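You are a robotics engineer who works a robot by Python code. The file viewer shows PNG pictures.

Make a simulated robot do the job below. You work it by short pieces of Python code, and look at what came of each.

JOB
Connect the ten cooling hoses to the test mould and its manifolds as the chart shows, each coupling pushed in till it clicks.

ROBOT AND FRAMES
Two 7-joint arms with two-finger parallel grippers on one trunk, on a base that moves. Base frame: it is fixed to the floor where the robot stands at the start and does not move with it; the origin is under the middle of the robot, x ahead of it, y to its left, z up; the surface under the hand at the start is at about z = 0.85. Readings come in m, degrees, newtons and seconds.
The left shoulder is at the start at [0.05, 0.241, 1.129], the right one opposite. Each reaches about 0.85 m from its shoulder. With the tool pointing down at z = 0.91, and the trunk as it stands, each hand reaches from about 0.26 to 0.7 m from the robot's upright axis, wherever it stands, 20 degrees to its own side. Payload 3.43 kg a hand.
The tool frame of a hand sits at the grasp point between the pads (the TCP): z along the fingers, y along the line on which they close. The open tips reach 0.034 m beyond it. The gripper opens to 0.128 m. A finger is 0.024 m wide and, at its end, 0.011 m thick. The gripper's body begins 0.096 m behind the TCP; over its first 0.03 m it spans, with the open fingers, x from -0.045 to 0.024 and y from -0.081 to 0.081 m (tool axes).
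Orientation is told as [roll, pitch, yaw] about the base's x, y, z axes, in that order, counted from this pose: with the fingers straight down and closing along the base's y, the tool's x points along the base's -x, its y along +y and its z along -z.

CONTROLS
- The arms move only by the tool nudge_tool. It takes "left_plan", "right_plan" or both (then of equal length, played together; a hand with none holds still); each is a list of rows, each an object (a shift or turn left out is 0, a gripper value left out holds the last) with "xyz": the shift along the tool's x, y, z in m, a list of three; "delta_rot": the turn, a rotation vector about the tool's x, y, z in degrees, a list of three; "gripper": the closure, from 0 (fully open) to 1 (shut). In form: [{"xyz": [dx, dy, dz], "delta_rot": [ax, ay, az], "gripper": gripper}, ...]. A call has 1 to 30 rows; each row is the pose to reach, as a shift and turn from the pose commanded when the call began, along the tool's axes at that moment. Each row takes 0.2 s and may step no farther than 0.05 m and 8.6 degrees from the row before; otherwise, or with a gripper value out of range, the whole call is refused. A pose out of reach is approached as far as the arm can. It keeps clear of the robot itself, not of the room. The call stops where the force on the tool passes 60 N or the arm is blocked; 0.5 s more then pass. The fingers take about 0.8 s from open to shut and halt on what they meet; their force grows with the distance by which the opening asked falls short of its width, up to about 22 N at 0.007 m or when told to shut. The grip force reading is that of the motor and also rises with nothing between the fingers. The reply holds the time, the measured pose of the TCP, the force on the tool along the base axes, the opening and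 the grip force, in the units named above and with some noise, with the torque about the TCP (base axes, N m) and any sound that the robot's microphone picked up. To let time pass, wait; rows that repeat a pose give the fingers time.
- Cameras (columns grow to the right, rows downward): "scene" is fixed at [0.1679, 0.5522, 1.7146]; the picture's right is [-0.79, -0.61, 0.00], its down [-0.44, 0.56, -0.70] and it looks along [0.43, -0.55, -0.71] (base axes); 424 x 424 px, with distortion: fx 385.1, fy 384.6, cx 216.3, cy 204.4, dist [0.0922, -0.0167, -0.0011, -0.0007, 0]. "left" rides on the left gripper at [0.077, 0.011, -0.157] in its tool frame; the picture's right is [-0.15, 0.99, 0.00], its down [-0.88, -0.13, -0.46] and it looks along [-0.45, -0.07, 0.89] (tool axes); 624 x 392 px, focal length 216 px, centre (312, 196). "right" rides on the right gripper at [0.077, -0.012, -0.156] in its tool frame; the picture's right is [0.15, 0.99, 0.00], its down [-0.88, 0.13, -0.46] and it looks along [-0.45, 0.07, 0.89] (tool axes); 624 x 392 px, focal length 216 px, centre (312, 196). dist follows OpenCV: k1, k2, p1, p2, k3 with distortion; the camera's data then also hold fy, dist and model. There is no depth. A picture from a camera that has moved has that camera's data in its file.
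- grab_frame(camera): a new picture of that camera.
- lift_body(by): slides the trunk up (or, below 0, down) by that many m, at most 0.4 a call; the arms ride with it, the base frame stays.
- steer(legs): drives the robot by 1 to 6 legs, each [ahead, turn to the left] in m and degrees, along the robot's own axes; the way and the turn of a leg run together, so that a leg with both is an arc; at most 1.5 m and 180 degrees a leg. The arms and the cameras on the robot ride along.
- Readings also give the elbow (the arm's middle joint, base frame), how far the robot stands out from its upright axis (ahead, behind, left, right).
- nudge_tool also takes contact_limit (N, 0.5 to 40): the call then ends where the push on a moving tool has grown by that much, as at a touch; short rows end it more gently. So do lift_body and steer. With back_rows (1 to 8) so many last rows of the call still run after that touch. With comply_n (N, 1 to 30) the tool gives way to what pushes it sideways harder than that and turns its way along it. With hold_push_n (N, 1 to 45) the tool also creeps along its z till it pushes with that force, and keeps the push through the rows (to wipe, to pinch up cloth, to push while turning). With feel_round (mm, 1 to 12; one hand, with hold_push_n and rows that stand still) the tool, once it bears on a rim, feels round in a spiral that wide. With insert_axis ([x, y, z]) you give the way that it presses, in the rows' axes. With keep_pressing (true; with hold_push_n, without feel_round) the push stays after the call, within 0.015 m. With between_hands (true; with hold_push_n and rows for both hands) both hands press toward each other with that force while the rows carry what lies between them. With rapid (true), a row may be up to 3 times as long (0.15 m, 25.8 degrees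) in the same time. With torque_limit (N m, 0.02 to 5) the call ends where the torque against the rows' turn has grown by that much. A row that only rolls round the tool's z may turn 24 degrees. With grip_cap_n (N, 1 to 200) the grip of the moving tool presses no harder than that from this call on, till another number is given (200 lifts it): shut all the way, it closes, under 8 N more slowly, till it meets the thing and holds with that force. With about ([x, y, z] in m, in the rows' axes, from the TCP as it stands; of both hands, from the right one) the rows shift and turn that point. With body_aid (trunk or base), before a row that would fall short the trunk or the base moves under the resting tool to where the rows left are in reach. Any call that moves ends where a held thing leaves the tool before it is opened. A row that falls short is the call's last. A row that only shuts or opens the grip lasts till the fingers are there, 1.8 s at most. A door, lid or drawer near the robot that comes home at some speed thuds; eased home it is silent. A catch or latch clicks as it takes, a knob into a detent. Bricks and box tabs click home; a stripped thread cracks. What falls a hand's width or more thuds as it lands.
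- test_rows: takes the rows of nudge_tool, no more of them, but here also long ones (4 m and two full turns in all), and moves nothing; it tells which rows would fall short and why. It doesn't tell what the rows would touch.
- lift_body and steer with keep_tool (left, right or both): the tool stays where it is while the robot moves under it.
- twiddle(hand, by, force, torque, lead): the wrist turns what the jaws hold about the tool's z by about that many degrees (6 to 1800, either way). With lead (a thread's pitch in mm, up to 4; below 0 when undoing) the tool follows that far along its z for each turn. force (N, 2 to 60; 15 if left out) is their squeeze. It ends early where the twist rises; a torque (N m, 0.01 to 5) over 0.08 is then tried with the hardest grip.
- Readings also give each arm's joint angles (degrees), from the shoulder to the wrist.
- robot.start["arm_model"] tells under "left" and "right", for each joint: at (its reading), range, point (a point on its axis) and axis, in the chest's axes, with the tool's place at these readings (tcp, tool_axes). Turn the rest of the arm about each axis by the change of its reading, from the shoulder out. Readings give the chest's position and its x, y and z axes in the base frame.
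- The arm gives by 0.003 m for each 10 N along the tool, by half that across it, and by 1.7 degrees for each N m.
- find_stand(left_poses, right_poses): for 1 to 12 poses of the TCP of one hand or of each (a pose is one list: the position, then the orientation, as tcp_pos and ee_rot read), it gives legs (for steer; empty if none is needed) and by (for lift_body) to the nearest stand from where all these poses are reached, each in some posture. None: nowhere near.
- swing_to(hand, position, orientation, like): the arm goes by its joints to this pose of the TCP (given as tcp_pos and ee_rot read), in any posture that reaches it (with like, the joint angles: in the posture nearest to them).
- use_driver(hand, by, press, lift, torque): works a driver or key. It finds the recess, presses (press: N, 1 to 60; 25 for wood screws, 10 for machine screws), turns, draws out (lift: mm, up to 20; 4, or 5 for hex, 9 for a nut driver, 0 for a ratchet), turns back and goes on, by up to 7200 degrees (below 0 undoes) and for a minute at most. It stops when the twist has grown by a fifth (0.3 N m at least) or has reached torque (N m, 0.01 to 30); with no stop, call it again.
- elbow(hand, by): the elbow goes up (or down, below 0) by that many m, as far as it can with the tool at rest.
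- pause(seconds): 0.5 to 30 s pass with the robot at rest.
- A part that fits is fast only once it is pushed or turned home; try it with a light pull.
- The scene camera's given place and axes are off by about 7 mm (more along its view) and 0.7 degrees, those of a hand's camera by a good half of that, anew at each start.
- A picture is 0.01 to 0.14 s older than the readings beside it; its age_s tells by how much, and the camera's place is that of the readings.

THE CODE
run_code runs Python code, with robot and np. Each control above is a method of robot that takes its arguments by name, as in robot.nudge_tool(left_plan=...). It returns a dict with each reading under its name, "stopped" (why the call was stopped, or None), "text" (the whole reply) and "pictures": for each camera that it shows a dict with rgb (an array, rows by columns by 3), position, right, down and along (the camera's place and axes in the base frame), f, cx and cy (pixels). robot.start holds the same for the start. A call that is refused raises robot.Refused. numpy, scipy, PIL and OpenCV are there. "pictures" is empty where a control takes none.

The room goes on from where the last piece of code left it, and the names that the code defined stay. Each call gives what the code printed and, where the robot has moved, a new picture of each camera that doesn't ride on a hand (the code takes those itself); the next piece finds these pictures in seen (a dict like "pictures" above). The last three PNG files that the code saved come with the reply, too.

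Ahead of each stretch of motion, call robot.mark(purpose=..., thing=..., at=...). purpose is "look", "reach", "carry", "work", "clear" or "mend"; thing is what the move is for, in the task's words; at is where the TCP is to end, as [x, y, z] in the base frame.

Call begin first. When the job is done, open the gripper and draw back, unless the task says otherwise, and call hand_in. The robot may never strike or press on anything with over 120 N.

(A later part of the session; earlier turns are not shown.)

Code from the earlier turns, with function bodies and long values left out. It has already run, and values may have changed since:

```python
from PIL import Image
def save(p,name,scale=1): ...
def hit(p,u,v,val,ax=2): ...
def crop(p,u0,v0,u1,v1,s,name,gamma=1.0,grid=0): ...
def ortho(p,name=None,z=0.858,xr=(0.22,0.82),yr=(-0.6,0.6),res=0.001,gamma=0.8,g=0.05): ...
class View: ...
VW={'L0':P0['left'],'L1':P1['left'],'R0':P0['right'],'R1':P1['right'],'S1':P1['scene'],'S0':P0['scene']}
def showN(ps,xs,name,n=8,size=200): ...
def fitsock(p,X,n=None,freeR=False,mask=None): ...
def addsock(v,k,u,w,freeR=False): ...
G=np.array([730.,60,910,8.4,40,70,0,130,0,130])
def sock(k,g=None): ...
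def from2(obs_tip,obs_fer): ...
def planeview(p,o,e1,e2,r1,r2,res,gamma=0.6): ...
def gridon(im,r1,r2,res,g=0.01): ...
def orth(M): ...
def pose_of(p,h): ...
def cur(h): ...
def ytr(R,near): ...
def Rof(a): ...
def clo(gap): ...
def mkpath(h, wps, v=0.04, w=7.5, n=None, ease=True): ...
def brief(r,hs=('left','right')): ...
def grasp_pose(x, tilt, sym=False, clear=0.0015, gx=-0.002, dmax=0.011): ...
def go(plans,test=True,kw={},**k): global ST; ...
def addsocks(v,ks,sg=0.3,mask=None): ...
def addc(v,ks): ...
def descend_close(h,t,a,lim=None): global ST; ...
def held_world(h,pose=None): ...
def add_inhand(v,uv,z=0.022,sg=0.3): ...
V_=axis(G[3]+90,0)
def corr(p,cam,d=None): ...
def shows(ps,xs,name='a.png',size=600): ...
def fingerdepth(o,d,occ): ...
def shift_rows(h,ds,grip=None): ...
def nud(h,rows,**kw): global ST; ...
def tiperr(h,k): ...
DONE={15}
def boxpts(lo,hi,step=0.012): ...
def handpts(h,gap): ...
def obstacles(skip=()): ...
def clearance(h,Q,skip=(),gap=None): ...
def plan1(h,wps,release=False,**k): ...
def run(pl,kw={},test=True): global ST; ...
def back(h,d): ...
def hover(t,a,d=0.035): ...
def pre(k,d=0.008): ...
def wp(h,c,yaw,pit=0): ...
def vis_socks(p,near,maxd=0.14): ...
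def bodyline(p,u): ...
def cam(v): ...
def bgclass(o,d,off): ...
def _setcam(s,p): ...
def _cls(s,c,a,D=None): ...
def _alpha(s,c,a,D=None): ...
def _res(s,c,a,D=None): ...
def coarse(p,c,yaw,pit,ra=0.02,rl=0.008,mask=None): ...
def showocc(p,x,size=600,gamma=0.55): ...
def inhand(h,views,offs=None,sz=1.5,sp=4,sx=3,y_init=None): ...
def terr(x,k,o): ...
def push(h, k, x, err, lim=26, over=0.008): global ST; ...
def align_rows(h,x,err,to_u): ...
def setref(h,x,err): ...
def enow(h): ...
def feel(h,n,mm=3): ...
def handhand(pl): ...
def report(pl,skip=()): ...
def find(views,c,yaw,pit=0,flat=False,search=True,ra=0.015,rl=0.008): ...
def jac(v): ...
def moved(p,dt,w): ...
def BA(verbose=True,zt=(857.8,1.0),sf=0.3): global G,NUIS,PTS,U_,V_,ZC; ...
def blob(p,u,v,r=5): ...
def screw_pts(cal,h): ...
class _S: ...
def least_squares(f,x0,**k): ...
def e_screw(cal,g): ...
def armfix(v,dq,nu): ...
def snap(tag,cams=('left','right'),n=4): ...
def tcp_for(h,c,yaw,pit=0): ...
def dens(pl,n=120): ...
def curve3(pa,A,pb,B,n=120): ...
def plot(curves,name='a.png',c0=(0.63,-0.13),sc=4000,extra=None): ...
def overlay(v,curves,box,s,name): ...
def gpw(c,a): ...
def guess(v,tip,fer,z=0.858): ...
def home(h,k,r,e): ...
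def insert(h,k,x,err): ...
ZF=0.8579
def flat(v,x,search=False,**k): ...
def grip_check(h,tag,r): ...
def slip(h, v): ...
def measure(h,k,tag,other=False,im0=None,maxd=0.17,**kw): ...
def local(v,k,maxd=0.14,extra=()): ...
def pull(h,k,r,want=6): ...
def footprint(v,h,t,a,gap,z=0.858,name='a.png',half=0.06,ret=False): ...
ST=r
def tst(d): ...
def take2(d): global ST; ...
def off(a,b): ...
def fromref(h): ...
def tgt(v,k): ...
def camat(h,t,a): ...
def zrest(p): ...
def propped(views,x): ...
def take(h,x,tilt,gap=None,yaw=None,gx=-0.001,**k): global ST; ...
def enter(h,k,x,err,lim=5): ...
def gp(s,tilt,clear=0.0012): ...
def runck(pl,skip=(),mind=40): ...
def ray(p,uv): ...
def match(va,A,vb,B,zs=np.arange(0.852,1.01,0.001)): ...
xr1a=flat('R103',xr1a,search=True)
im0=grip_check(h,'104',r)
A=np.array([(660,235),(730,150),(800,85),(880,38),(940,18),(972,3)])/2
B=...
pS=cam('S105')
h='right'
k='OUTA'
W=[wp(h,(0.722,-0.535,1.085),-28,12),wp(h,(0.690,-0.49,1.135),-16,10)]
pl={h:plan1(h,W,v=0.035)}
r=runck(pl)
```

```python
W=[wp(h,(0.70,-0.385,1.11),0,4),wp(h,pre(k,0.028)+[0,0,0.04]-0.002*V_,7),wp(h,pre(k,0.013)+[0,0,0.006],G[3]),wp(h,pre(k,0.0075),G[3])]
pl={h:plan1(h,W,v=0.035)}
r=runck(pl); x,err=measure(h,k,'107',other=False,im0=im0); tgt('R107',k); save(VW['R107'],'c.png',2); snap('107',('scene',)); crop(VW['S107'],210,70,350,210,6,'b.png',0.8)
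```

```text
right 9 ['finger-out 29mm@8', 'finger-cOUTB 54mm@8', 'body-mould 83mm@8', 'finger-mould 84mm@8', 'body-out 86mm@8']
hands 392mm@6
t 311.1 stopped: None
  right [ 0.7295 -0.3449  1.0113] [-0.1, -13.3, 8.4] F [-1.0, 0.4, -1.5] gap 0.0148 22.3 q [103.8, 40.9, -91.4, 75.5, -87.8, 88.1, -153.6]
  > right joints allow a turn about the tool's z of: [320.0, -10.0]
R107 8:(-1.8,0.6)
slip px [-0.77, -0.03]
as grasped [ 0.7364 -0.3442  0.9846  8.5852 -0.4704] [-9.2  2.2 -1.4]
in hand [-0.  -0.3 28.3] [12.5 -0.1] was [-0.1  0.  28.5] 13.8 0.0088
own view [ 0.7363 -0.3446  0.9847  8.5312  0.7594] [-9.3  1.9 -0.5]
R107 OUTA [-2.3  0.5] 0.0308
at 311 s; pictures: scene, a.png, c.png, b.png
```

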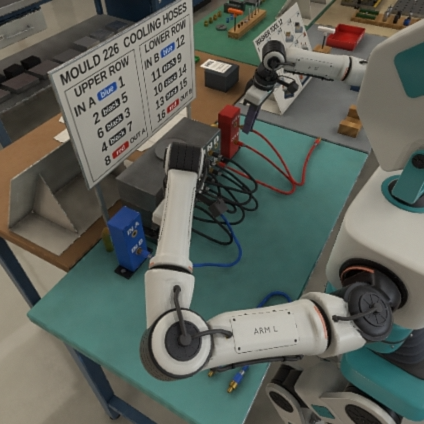

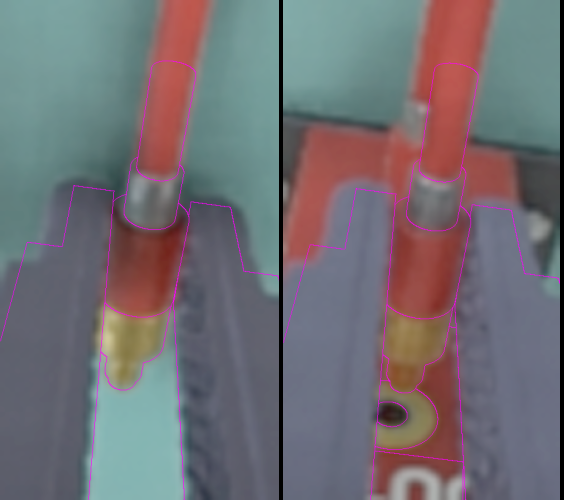

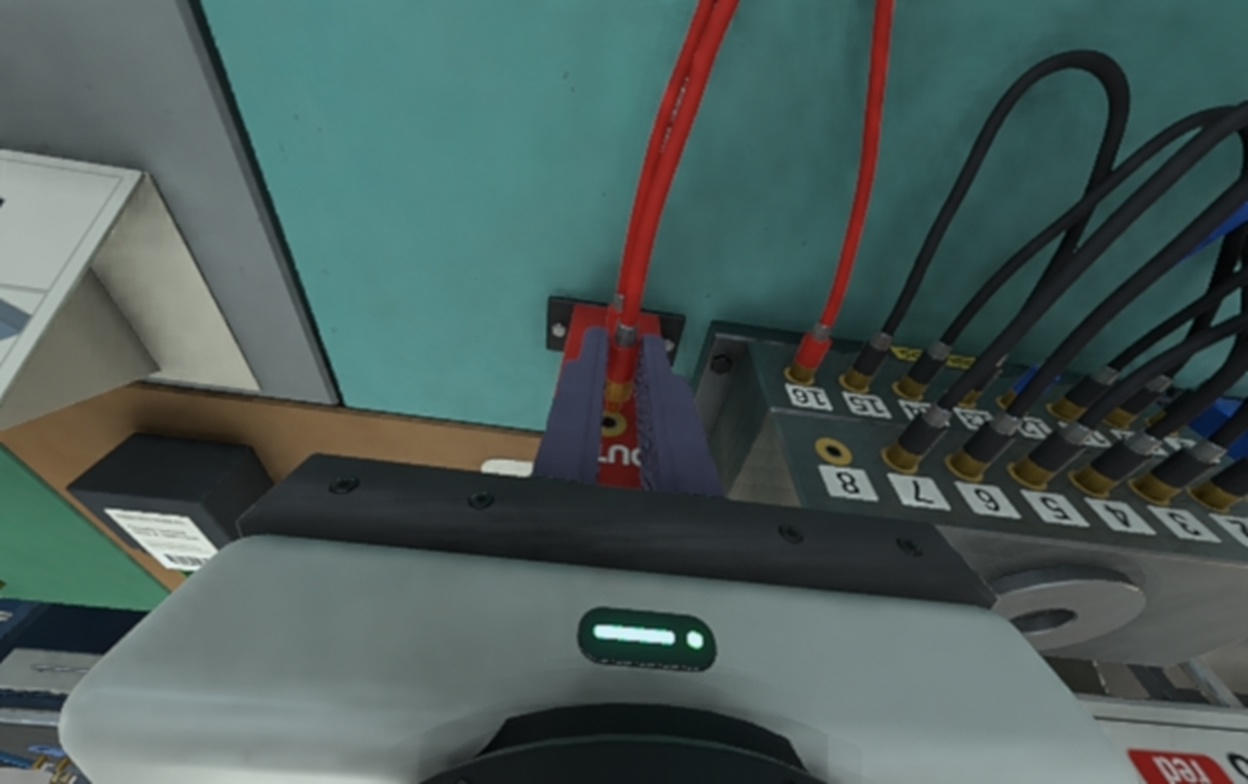

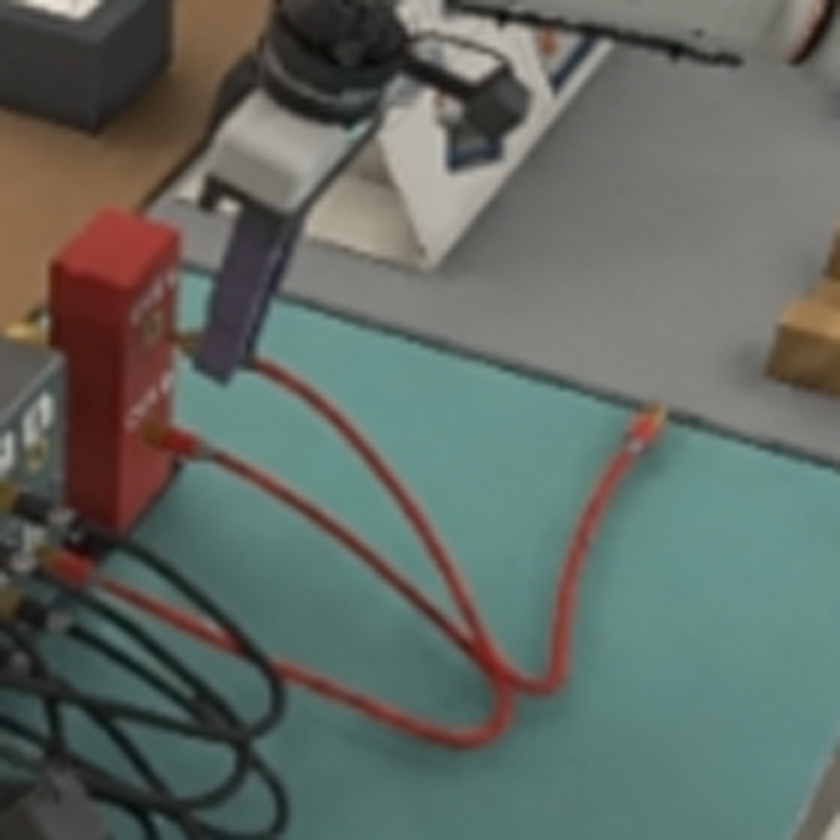

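```python
ok=insert('right','OUTA',np.r_[x[:3],8.5,0.2],np.array([-9.2,2.2,-0.9])); print(ok,DONE)
snap('108',('right','scene')); crop(VW['S108'],210,70,350,210,6,'b.png',0.8)
```

```text
t 311.7 stopped: None
  right [ 0.7368 -0.3451  1.0145] [0.1, -13.2, 8.5] F [-0.3, -0.2, 0.2] gap 0.0148 21.5 q [103.6, 39.6, -91.3, 72.8, -87.8, 88.2, -154.9]
  > right joints allow a turn about the tool's z of: [330.0, -10.0]
aligned [-1.7  0.9 -0.5  0.   0.2]
t 312.7 stopped: None
  right [ 0.7429 -0.345   1.0121] [0.0, -12.7, 8.5] F [-4.1, 1.3, -1.9] gap 0.0148 22.4 q [103.4, 38.1, -91.3, 70.1, -87.5, 88.5, -156.2]
  > right joints allow a turn about the tool's z of: [330.0, -10.0]
entered [ 1.8  1.7 -0.9  0.2 -0.2]
NOT IN
False {2, 3, 4, 5, 6, 7, 'INB', 9, 10, 11, 12, 13, 14, 15, 'OUTB', 16}
at 313 s; pictures: scene, b.png
```

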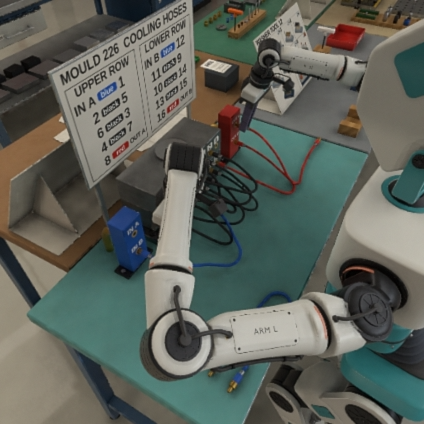

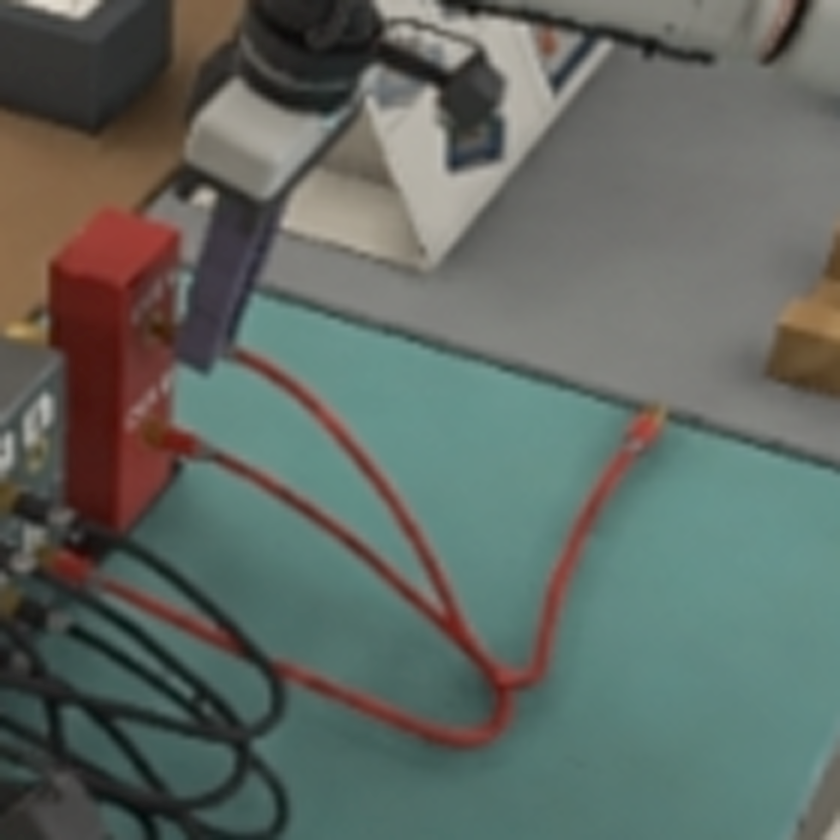

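```python
crop(VW['R108'],280,160,340,240,9,'a.png',0.6); crop(VW['R107'],280,160,340,240,9,'b.png',0.6)
A=np.array(Image.open('a.png')); B=np.array(Image.open('b.png')); Image.fromarray(np.hstack([B,A])).save('c.png')
x,err=measure('right','OUTA','109')
```

```text
R109 8:(1.0,-2.5)
slip px [-0.91, -0.01]
as grasped [ 0.7473 -0.3431  0.9848  8.6402 -0.8637] [ 1.8 -1.   1.7]
in hand [ 0.1 -0.4 28.3] [13.2 -0.1] was [-0.1  0.  28.5] 13.8 0.0093
own view [ 0.7471 -0.3436  0.985   8.4964 -0.325 ] [ 1.6 -1.5  2.2]
at 313 s; pictures: b.png, c.png, a.png
```

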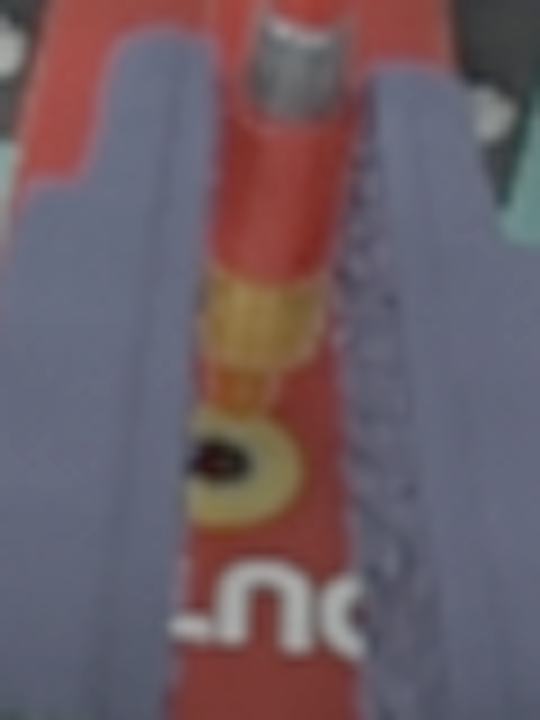

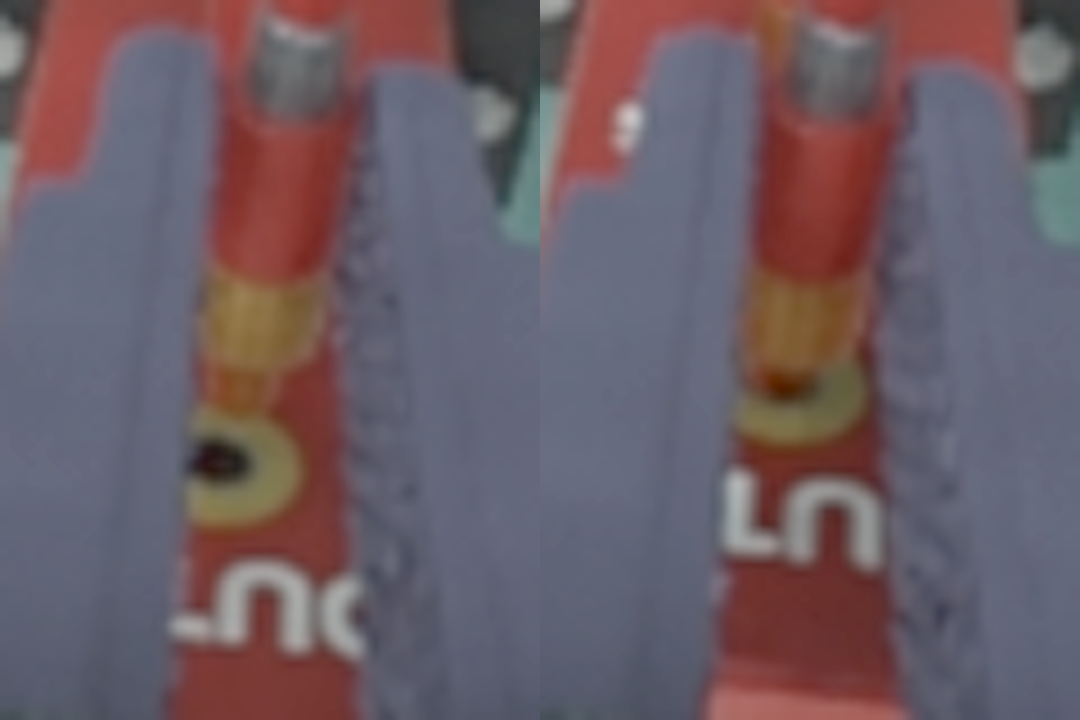

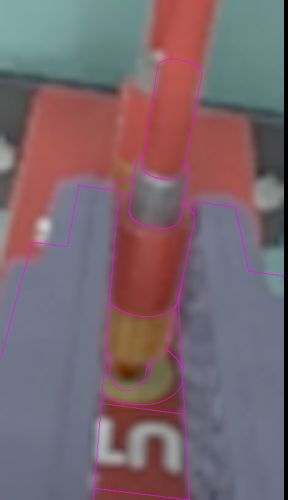

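```python
ok=home('right','OUTA',ST,np.array([3.6,0,0,0,0])); print(ok,DONE)
snap('110',('right','scene')); ortho(cam('S110'),'a.png',z=0.857,xr=(0.40,0.84),yr=(-0.72,-0.16),res=0.0005,gamma=0.6,g=0.04)
```

```text
t 313.8 stopped: None
  right [ 0.7521 -0.3431  1.0138] [0.1, -11.5, 8.7] F [-20.0, 1.1, -2.3] gap 0.0148 22.1 q [103.1, 34.9, -91.3, 64.2, -87.0, 89.5, -159.2]
  > right joints allow a turn about the tool's z of: [330.0, -10.0]
  > heard: snap
pressed [12.2 -1.5  0.7  0.3 -1.6]
t 314.5 stopped: None
  right [ 0.7501 -0.3424  1.0129] [0.0, -13.4, 8.6] F [6.8, 2.6, -3.7] gap 0.0148 21.9 q [103.2, 37.4, -91.1, 68.9, -88.0, 87.7, -156.9]
  > right joints allow a turn about the tool's z of: [330.0, -10.0]
pull 7.1 N moved -1.1 mm HOLDS
[12.1 -1.4  2.7  0.2  0.3]
True {2, 3, 4, 5, 6, 7, 'INB', 9, 10, 11, 12, 13, 14, 15, 'OUTB', 16, 'OUTA'}
at 315 s; pictures: scene, a.png
```

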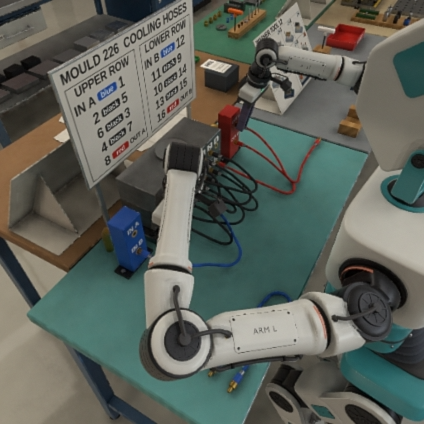

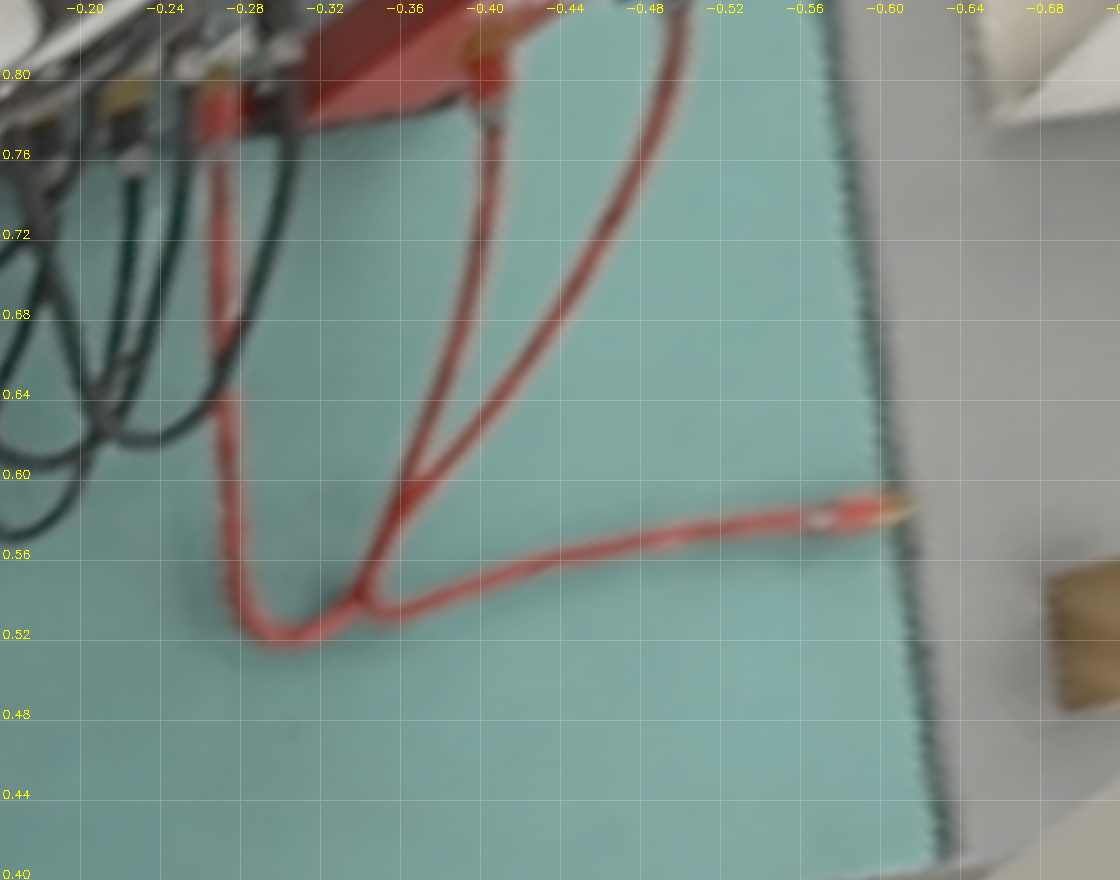

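```python
h='right'; xr1b=np.r_[0.584,-0.581,ZF,-84,0]
t,a,_=grasp_pose(xr1b,10,clear=0.0007,gx=-0.001)
W=[back(h,0.036),(np.array([0.685,-0.40,1.05]),(-8,13),None),(np.array([0.605,-0.52,1.0]),(-55,11),None),(hover(t,a,0.045),a,None)]
pl={h:plan1(h,W,release=True)}
robot.mark(purpose="reach",thing="second coupling of the red hose 8-OUT A",at=[float(q) for q in t])
r=runck(pl,('OUTA',)); snap('111',('right','scene')); save(VW['R111'],'b.png',2)
x0=flat('R111',xr1b,search=True); xr1b,ps=propped(['R111'],x0); print(xr1b)
tt,aa,gz=grasp_pose(xr1b,13+xr1b[4],clear=0.0007,gx=-0.001,dmax=0.007); print(tt,aa,gz)
Image.fromarray(np.hstack([showocc(ps[0],xr1b,700),footprint('R111',h,tt,aa,0.031,z=0.853,ret=True)[:700]])).save('a.png')
```

```text
right 16 ['finger-out 12mm@0', 'finger-mould 71mm@0', 'finger-cOUTB 77mm@0', 'body-mould 101mm@0', 'body-out 104mm@0']
hands 397mm@0
t 319.2 stopped: None
  right [ 0.5766 -0.5682  0.9328] [-0.4, -10.4, -84.4] F [-0.1, -0.3, 0.5] gap 0.0309 0.0 q [101.5, 73.9, -97.7, 94.3, -96.5, 96.2, -75.8]
  > right joints allow a turn about the tool's z of: [240.0, -90.0]
found [  0.5807  -0.5811   0.8579 -84.6829   0.    ] 0.0088
[  0.5807  -0.5808 -84.5239  -0.5411] 0.00907
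[  0.5807  -0.5808 -84.513   -0.7444] 0.0091
[  0.5807  -0.5808 -84.4697  -0.6216] 0.00878
[  0.5807  -0.5808   0.8581 -84.4697  -0.6216]
[ 0.58   -0.5738  0.8859] (np.float64(-84.46965153474416), np.float64(12.37842949243953)) 0.028599999999999993
at 319 s; pictures: scene, b.png, a.png
```

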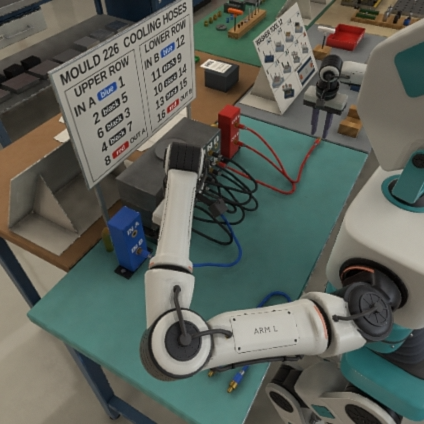

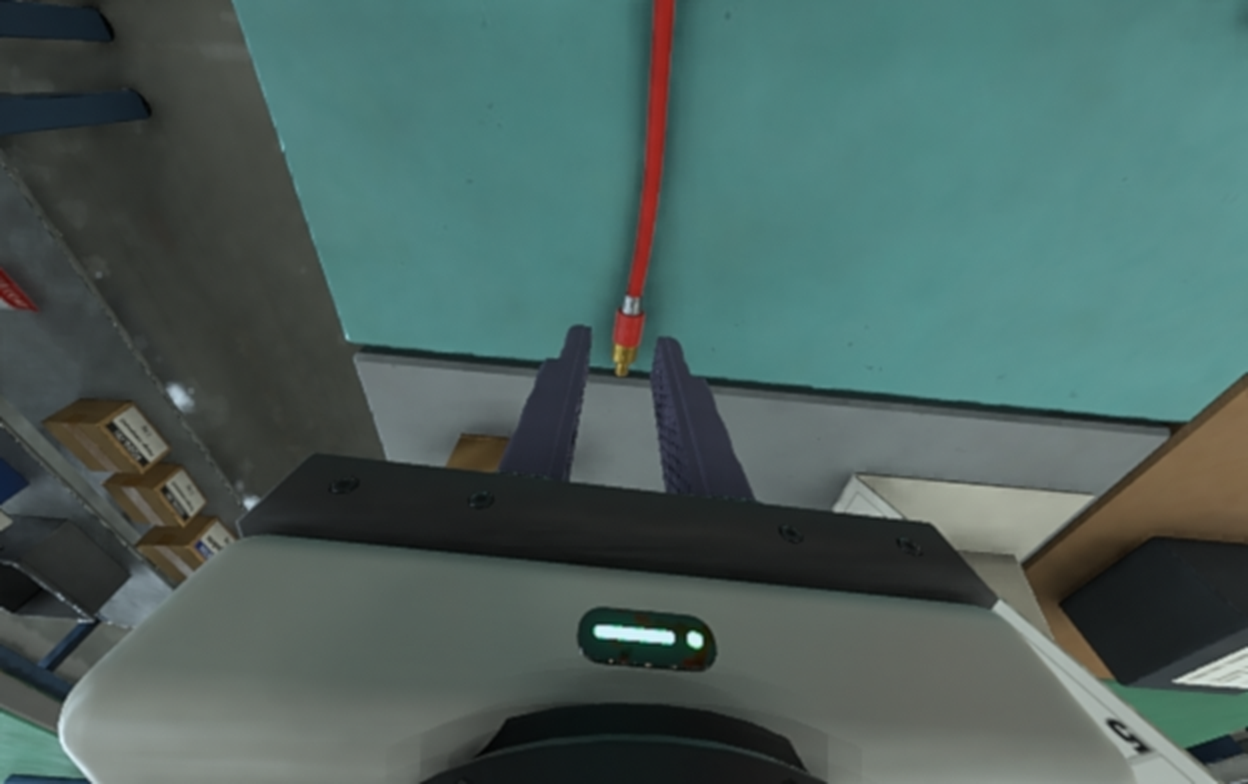

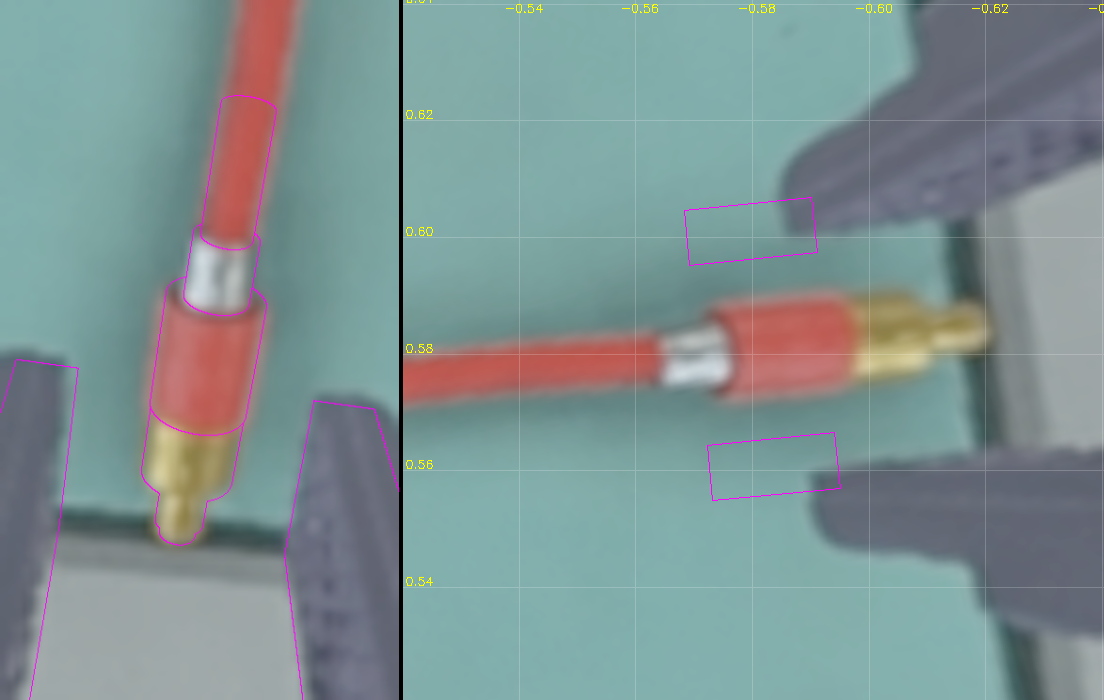

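```python
h='right'; k=8; xr1b=x0
r=take(h,xr1b,13,clear=0.0007); im0=grip_check(h,'112',r)
W=[wp(h,(0.584,-0.575,0.90),-82),wp(h,(0.605,-0.52,1.005),-58),wp(h,(0.645,-0.375,1.05),-20),wp(h,pre(k,0.045)-0.025*V_+[0,0,0.028],2),wp(h,pre(k,0.016)-0.001*V_+[0,0,0.003],G[3]),wp(h,pre(k,0.0065),G[3])]
pl={h:plan1(h,W)}
robot.mark(purpose="carry",thing="red hose 8-OUT A: second coupling to port 8",at=[float(q) for q in W[-1][0]])
r=runck(pl); x,err=measure(h,k,'113',other=False,im0=im0); tgt('R113',k); save(VW['R113'],'c.png',2); snap('113',('scene',)); crop(VW['S113'],190,70,350,230,5,'b.png',0.8)
```

```text
t 321.3 stopped: None
  right [ 0.5801 -0.5727  0.8857] [0.1, -12.5, -84.6] F [-0.4, -0.2, 0.2] gap 0.0151 21.5 q [96.2, 73.8, -99.7, 95.0, -100.7, 89.4, -73.8]
  > right joints allow a turn about the tool's z of: [240.0, -90.0]
in tool [-0.0004 -0.0005  0.0296] [-0.9759 -0.0022  0.218 ]
in hand [-1.5 -0.5 29.5] [12.6 -0.6] was [-0.4  0.  29.6] 12.6 0.0095
right 16 ['finger-c7 14mm@15', 'finger-mould 30mm@15', 'finger-c6 53mm@15', 'finger-c16 55mm@15', 'finger-c15 57mm@15']
hands 269mm@15
t 325.0 stopped: None
  right [ 0.7113 -0.2143  1.0128] [0.0, -12.9, 8.5] F [0.1, 0.2, 0.5] gap 0.0151 21.6 q [103.4, 27.0, -89.6, 77.7, -88.4, 89.4, -137.4]
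  > right joints allow a turn about the tool's z of: [310.0, -30.0]
R113 
slip px [-0.94, -0.18]
as grasped [ 0.7196 -0.2132  0.9844  8.4372  0.3325] [-6.6  2.4 -0.5]
in hand [-0.7 -0.6 29.4] [14.3 -0.9] was [-1.5  0.  29.5] 12.6 0.0088
own view [ 0.719  -0.2139  0.9844  7.5581 -1.3727] [-7.4  1.3 -1.5]
R113 8 [ 4.9 -0.4] 0.0226
at 325 s; pictures: scene, a.png, c.png, b.png
```

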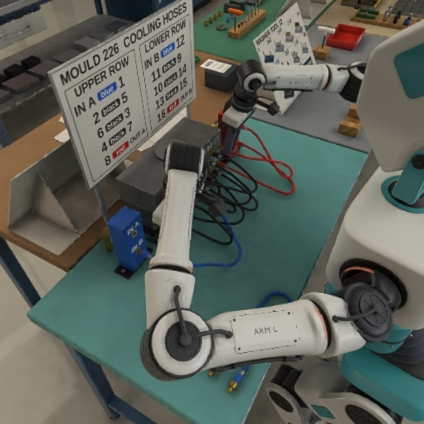

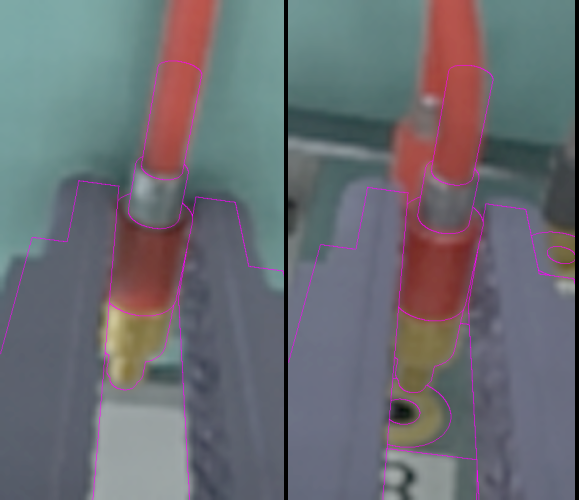

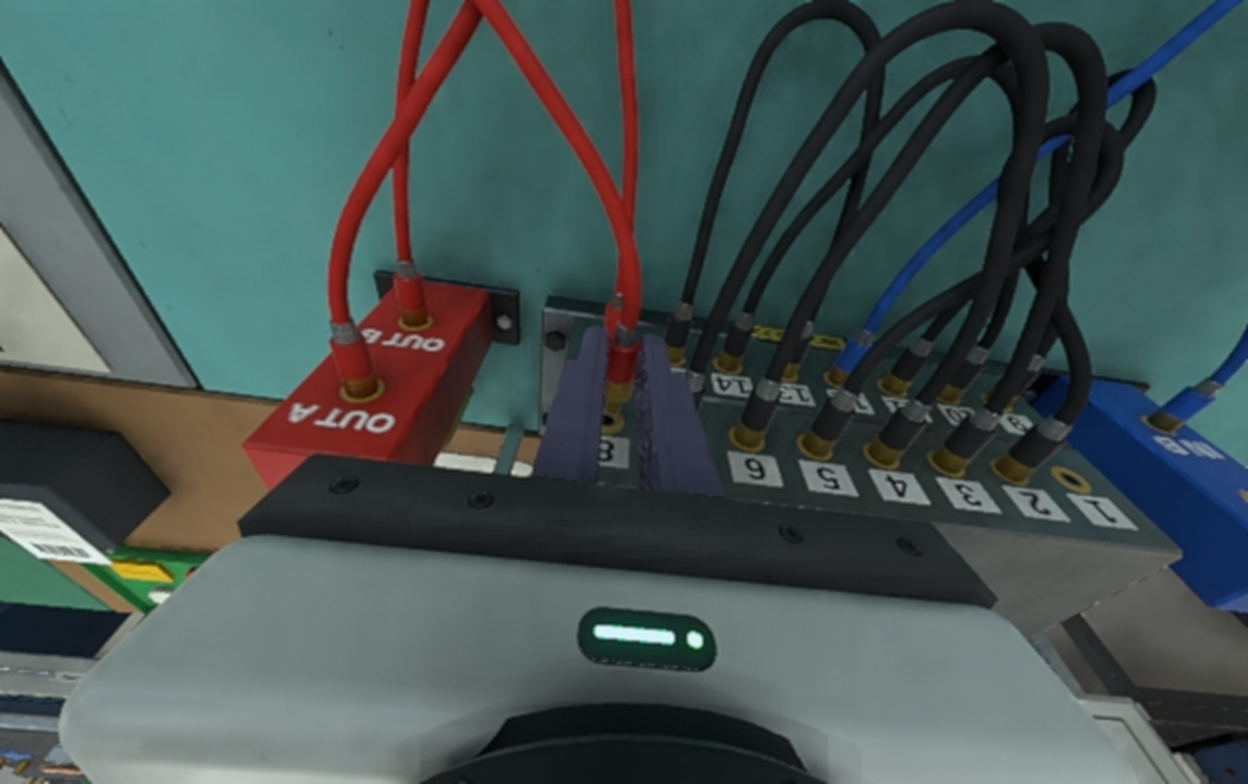

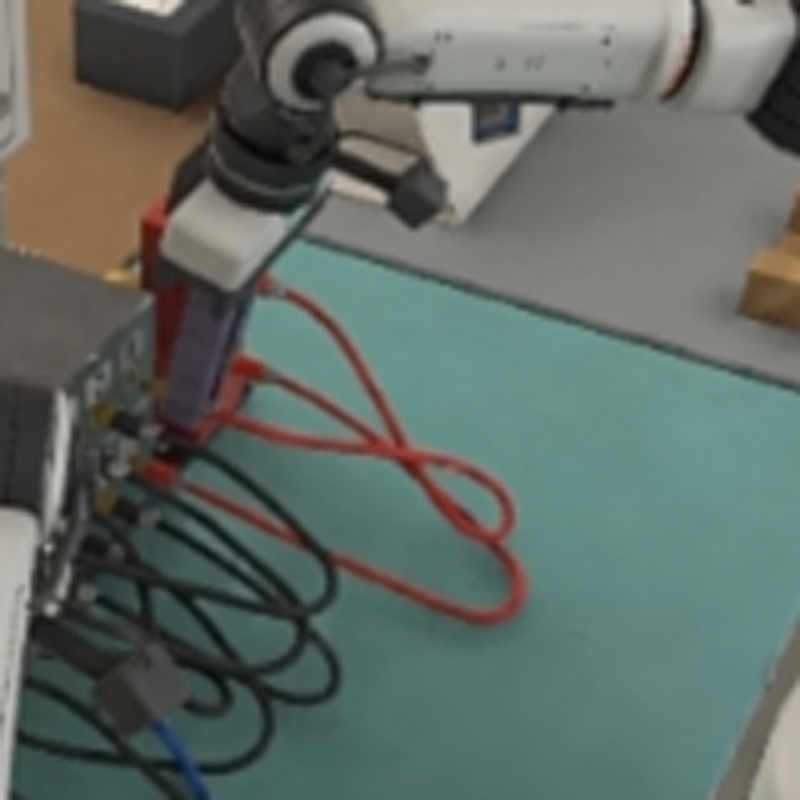

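```python
def tgtm(v,k,u0,u1,v0):
    p=cam(v); m=np.zeros(p['rgb'].shape[:2],bool); m[v0:,u0:u1]=True
    Xc,uv,e,_=fitsock(p,sock(k),mask=m); d=Xc-sock(k); print(v,k,np.round([d@V_*1e3,d[2]*1e3],1),round(e,4),uv); return d
o=tgtm('R113',8,303,318,208); tgtm('R113',8,303,318,209); tgtm('R107','OUTA',303,318,208); tgtm('R93',7,303,318,208)
print(terr(x,8,o).round(1),terr(held_world('right'),8,o).round(1))
```

```text
R113 8 [-1.4  0.6] 0.0044 [302.1981 209.8046]
R113 8 [-1.4  0.6] 0.0045 [302.177  209.7847]
R107 OUTA [-1.9  0.6] 0.0079 [303.2971 210.726 ]
R93 7 [-1.5 -0.2] 0.0056 [306.0878 208.5495]
[-7.4  2.7 -2.2] [-6.6  3.8 -1.1]
at 325 s; pictures: none, as the robot has not moved
```

```python
ok=insert('right',8,np.r_[x[:3],7.9,-0.4],np.array([-7.0,2.8,-1.5])); print(ok,DONE)
```

```text
t 325.6 stopped: None
  right [ 0.7177 -0.2174  1.0148] [0.0, -12.8, 9.0] F [0.4, -0.1, 0.1] gap 0.0151 22.4 q [103.4, 26.7, -89.5, 76.0, -88.3, 89.4, -139.3]
  > right joints allow a turn about the tool's z of: [310.0, -30.0]
aligned [-1.6  0.5 -0.9  0.1 -0.5]
t 326.7 stopped: None
  right [ 0.7215 -0.2159  1.0145] [0.0, -12.7, 9.0] F [-2.4, 1.5, -2.6] gap 0.0151 21.5 q [103.2, 25.7, -89.6, 74.0, -88.4, 89.3, -140.3]
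  > right joints allow a turn about the tool's z of: [310.0, -30.0]
entered [ 3.3  0.  -1.1  0.2 -0.5]
t 327.9 stopped: None
  right [ 0.7316 -0.214   1.0142] [0.0, -11.4, 9.0] F [-18.9, -1.6, -2.8] gap 0.0151 21.8 q [102.9, 22.8, -89.7, 68.1, -87.8, 90.3, -143.3]
  > right joints allow a turn about the tool's z of: [310.0, -20.0]
  > heard: snap
pressed [11.9 -0.6 -1.4  0.  -1.8]
t 328.6 stopped: None
  right [ 0.7312 -0.2134  1.0132] [-0.1, -13.3, 8.8] F [7.3, 2.9, -4.0] gap 0.0151 21.7 q [103.0, 24.9, -89.6, 72.3, -88.9, 88.8, -141.0]
  > right joints allow a turn about the tool's z of: [310.0, -30.0]
pull 7.6 N moved -0.1 mm HOLDS
[12.8 -0.1 -0.8  0.1  0.1]
True {2, 3, 4, 5, 6, 7, 'INB', 9, 10, 11, 12, 13, 14, 15, 'OUTB', 16, 8, 'OUTA'}
at 329 s; pictures: scene
```

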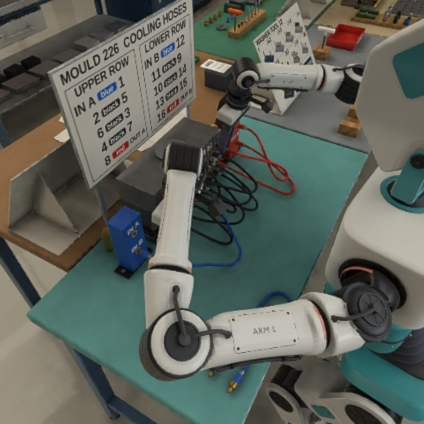

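```python
h='left'; c,yw=guess('L67',(436,202),(442,174)); xb1a,_=find(['L67'],np.r_[c[:2],ZF],yw,0,flat=True,search=True)
c,yw=guess('L67',(478,195),(490,164)); xb1b,_=find(['L67'],np.r_[c[:2],ZF],yw,0,flat=True,search=True)
for x in (xb1a,xb1b):
  for tl_ in (14,6,0):
    t,a,_=grasp_pose(x,tl_,clear=0.0007,gx=-0.001)
    W=[(np.array([0.46,0.25,1.0]),(50,6),None),(hover(t,a,0.04),a,None),(t,a,None)]
    print(x[:2].round(3),tl_,robot.test_rows(left_plan=plan1(h,W)[0])['text'][:420])
print(ST['text'][-420:])
```

```text
found [ 0.3747  0.2764  0.8579 90.3795  0.    ] 0.006
found [ 0.3231  0.2759  0.8579 90.5932  0.    ] 0.0067
[0.375 0.276] 14 left hand would fall short: row 10, 11, 12, 13 (row 10: joint 4 at its end (1 is at the shoulder); short by 0.011 m and 4.0 degrees; the last pose is in reach with the trunk moved by 0.1 m; with body_aid the robot looks for a place from which the rows are in reach)
[0.375 0.276] 6 left hand would fall short: row 11, 12, 13 (row 11: joint 4 at its end (1 is at the shoulder); short by 0.018 m and 5.0 degrees; the last pose is in reach with the trunk moved by -0.1 m; with body_aid the robot looks for a place from which the rows are in reach)
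[0.375 0.276] 0 every row is in reach
[0.323 0.276] 14 left hand would fall short: row 9, 10, 11, 12, 13 (row 9: joint 4 at its end (1 is at the shoulder); short by 0.024 m and 6.0 degrees; the last pose is in reach with the trunk moved by -0.2 m; with body_aid the robot looks for a place from which the rows are in reach)
[0.323 0.276] 6 left hand would fall short: row 9, 10, 11, 12, 13 (row 9: joint 4 at its end (1 is at the shoulder); short by 0.013 m and 3.0 degrees; the last pose is in reach with the trunk moved by -0.2 m; with body_aid the robot looks for a place from which the rows are in reach)
[0.323 0.276] 0 left hand would fall short: row 10, 11, 12, 13 (row 10: joint 4 at its end (1 is at the shoulder); short by 0.025 m and 7.0 degrees; the last pose is in reach with the trunk moved by -0.15 m; with body_aid the robot looks for a place from which the rows are in reach)
t_joint angles: [103.0, 24.9, -89.6, 72.3, -88.9, 88.8, -141.0]
right_elbow: [0.4643, -0.4288, 1.1903]
right joints allow a turn about the tool's z of: [310.0, -30.0]
trunk travel left (down, up): [-0.299, 0.102]
robot x, y, heading: [0.1339, -0.0798, 0.2]
stands out: [0.621, 0.28, 0.549, 0.416]
chest position: [0.133, -0.0773, 1.1275]
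chest axes: [[1.0, 0.003, -0.0012], [-0.003, 1.0, -0.0003], [0.0012, 0.0003, 1.0]]
at 329 s; pictures: scene
```

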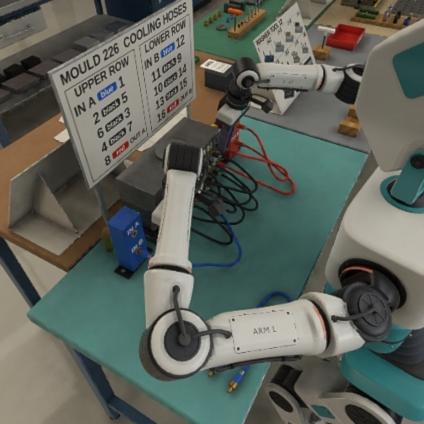

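```python
h='right'
W=[back(h,0.036),(np.array([0.665,-0.25,1.072]),(5,11),None)]
pl={h:plan1(h,W,release=True)}
robot.mark(purpose="clear",thing="red hose 8-OUT A",at=[0.665,-0.25,1.072])
r=runck(pl,(8,)); snap('114',('left','right'))
print(local('L114',1,0.2),local('R114',1,0.2))
robot.mark(purpose="reach",thing="stand back for the blue hose IN A-1",at=[0.467,0.191,1.062])
r=robot.steer(legs=[[-0.10,0]]); ST=r; brief(r,['left','right']); print(r['text'][-330:])
snap('115',('left','right','scene')); print(local('L115',1,0.2),local('R115',1,0.2)); save(VW['L115'],'a.png',2); save(VW['R115'],'b.png',2)
```

```text
right 5 ['finger-c7 10mm@0', 'finger-mould 13mm@0', 'finger-c6 48mm@0', 'finger-out 69mm@0', 'finger-c16 77mm@0']
hands 267mm@0
t 331.4 stopped: None
  right [ 0.6615 -0.2514  1.0755] [0.0, -11.1, 4.8] F [-0.6, -0.1, -0.5] gap 0.0309 0.1 q [109.7, 34.4, -85.8, 85.9, -83.0, 98.7, -132.2]
  > right joints allow a turn about the tool's z of: [310.0, -40.0]
L114 1:(-1.7,-2.6) INA:(-1.2,-2.7)
R114 1:(-1.0,-1.5) INA:(-1.6,-1.3)
[ 0.0002 -0.0017 -0.0026] [ 0.0002 -0.0011 -0.0015]
t 332.9 stopped: None
  left [0.4658 0.1911 1.0621] [0.0, -9.6, 13.8] F [0.1, -0.3, -0.6] gap 0.0309 0.0 q [115.0, 55.8, -89.0, 109.0, -78.4, 102.2, -112.4]
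  right [ 0.5614 -0.2509  1.0746] [0.0, -10.7, 4.8] F [0.4, 0.7, 0.6] gap 0.0309 0.0 q [109.6, 34.1, -85.9, 85.4, -82.8, 98.9, -132.4]
6, 34.1, -85.9, 85.4, -82.8, 98.9, -132.4]
right_elbow: [0.3345, -0.4779, 1.2204]
trunk travel left (down, up): [-0.298, 0.103]
robot x, y, heading: [0.0321, -0.0794, 0.1]
stands out: [0.557, 0.28, 0.548, 0.463]
chest position: [0.0316, -0.0792, 1.127]
chest axes: [[1.0, 0.0026, -0.0003], [-0.0026, 1.0, 0.0], [0.0003, 0.0, 1.0]]
L115 
R115 
[0. 0. 0.] [0. 0. 0.]
at 333 s; pictures: scene, a.png, b.png
```

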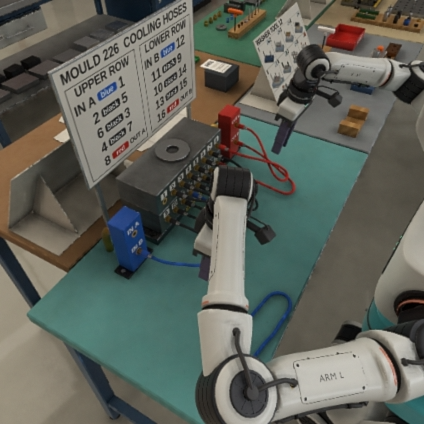

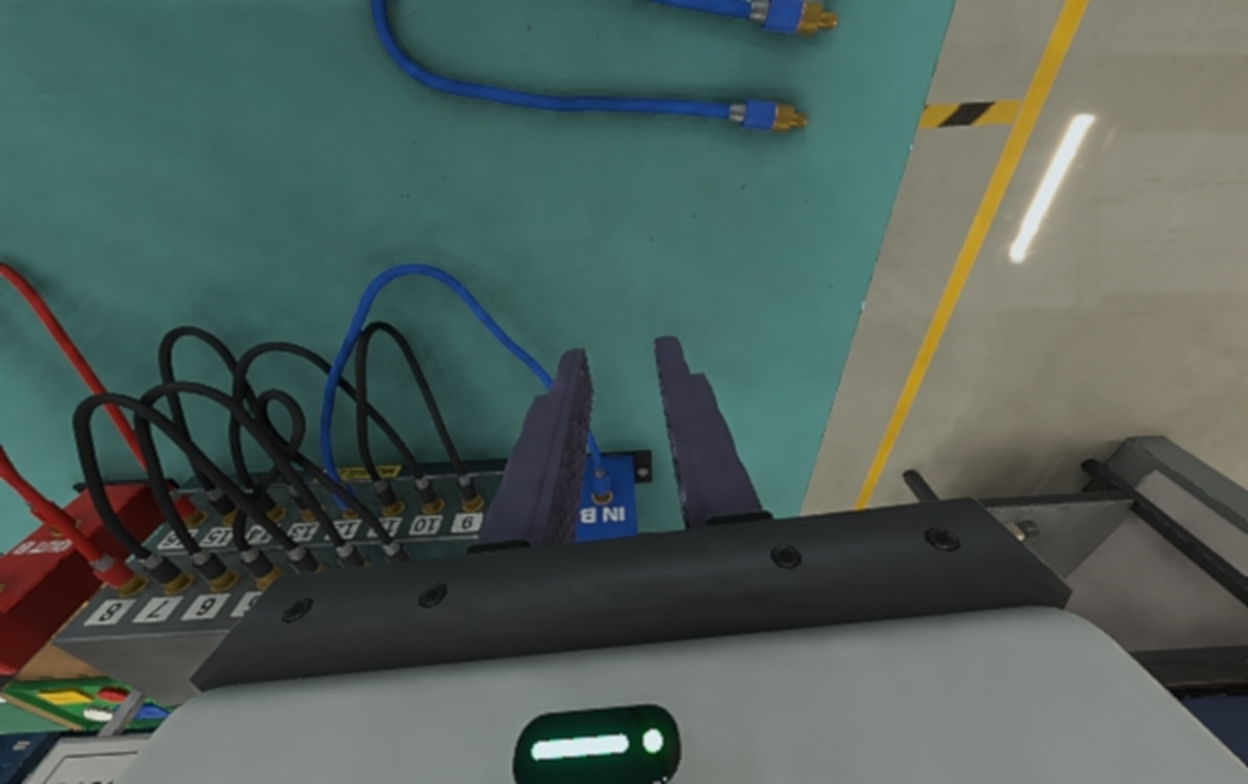

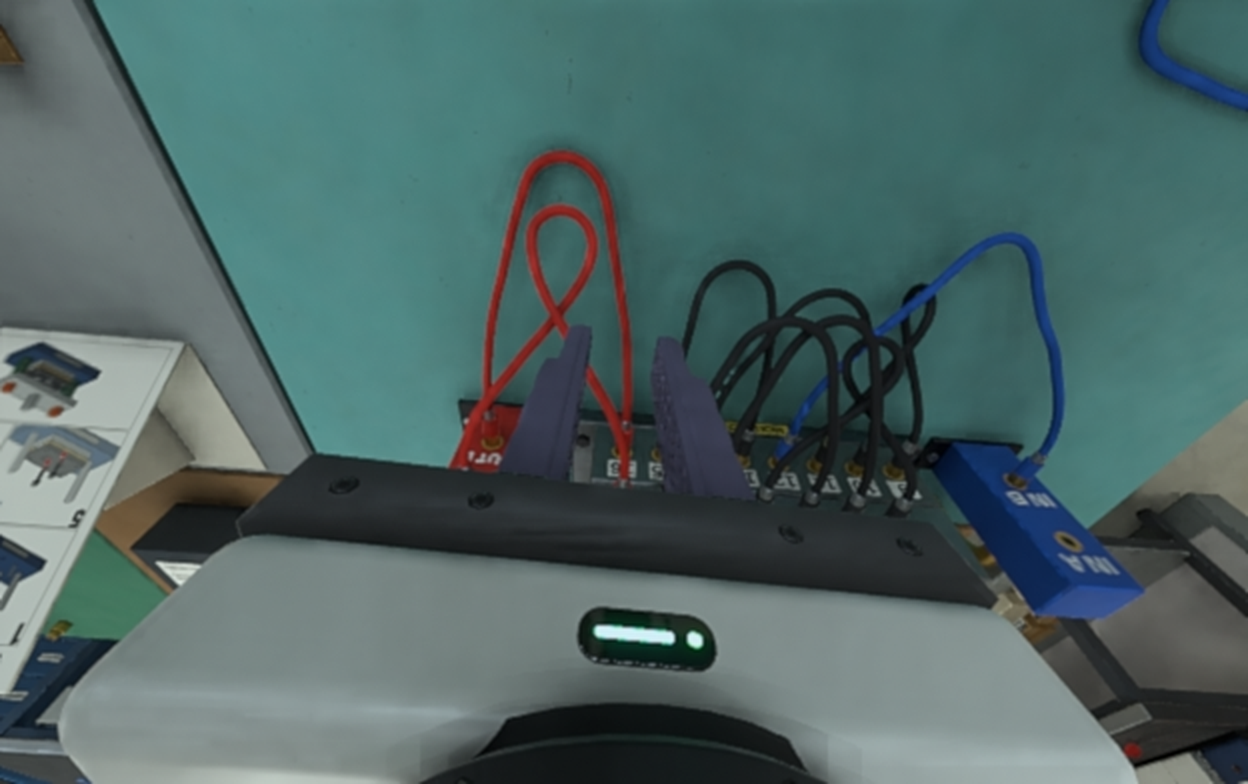

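```python
tgt('R115','INA'); xb1a=flat('L115',xb1a,search=True)
h='left'; t,a,_=grasp_pose(xb1a,12,clear=0.0007,gx=-0.001)
W=[(np.array([0.405,0.24,0.99]),(60,11),None),(hover(t,a,0.04),a,None)]
print(robot.test_rows(left_plan=plan1(h,W+[(t,a,None)])[0])['text'][:300])
pl={h:plan1(h,W)}
robot.mark(purpose="reach",thing="coupling of the blue hose for IN A-1",at=[float(q) for q in t])
r=runck(pl); snap('116',('left','scene')); save(VW['L116'],'b.png',2)
xb1a=flat('L116',xb1a,search=True); t,a,_=grasp_pose(xb1a,12,clear=0.0007,gx=-0.001); footprint('L116',h,t,a,0.031)
```

```text
R115 INA [-1.8  1.3] 0.0063
found [ 0.3715  0.2781  0.8579 89.6209  0.    ] 0.005
every row is in reach
left 12 ['finger-cINB 197mm@0', 'body-in 215mm@5', 'finger-in 218mm@0', 'body-cINB 219mm@11', 'body-mould 238mm@1']
hands 288mm@0
t 336.3 stopped: None
  left [0.3739 0.2628 0.9268] [-0.1, -12.0, 89.8] F [0.8, -0.7, 0.1] gap 0.0309 0.1 q [104.3, 72.2, -99.9, 129.1, -91.2, 100.0, -34.4]
  > left joints allow a turn about the tool's z of: [130.0, -200.0]
found [ 0.3745  0.2778  0.8579 89.5963  0.    ] 0.0054
at 336 s; pictures: scene, b.png, a.png
```

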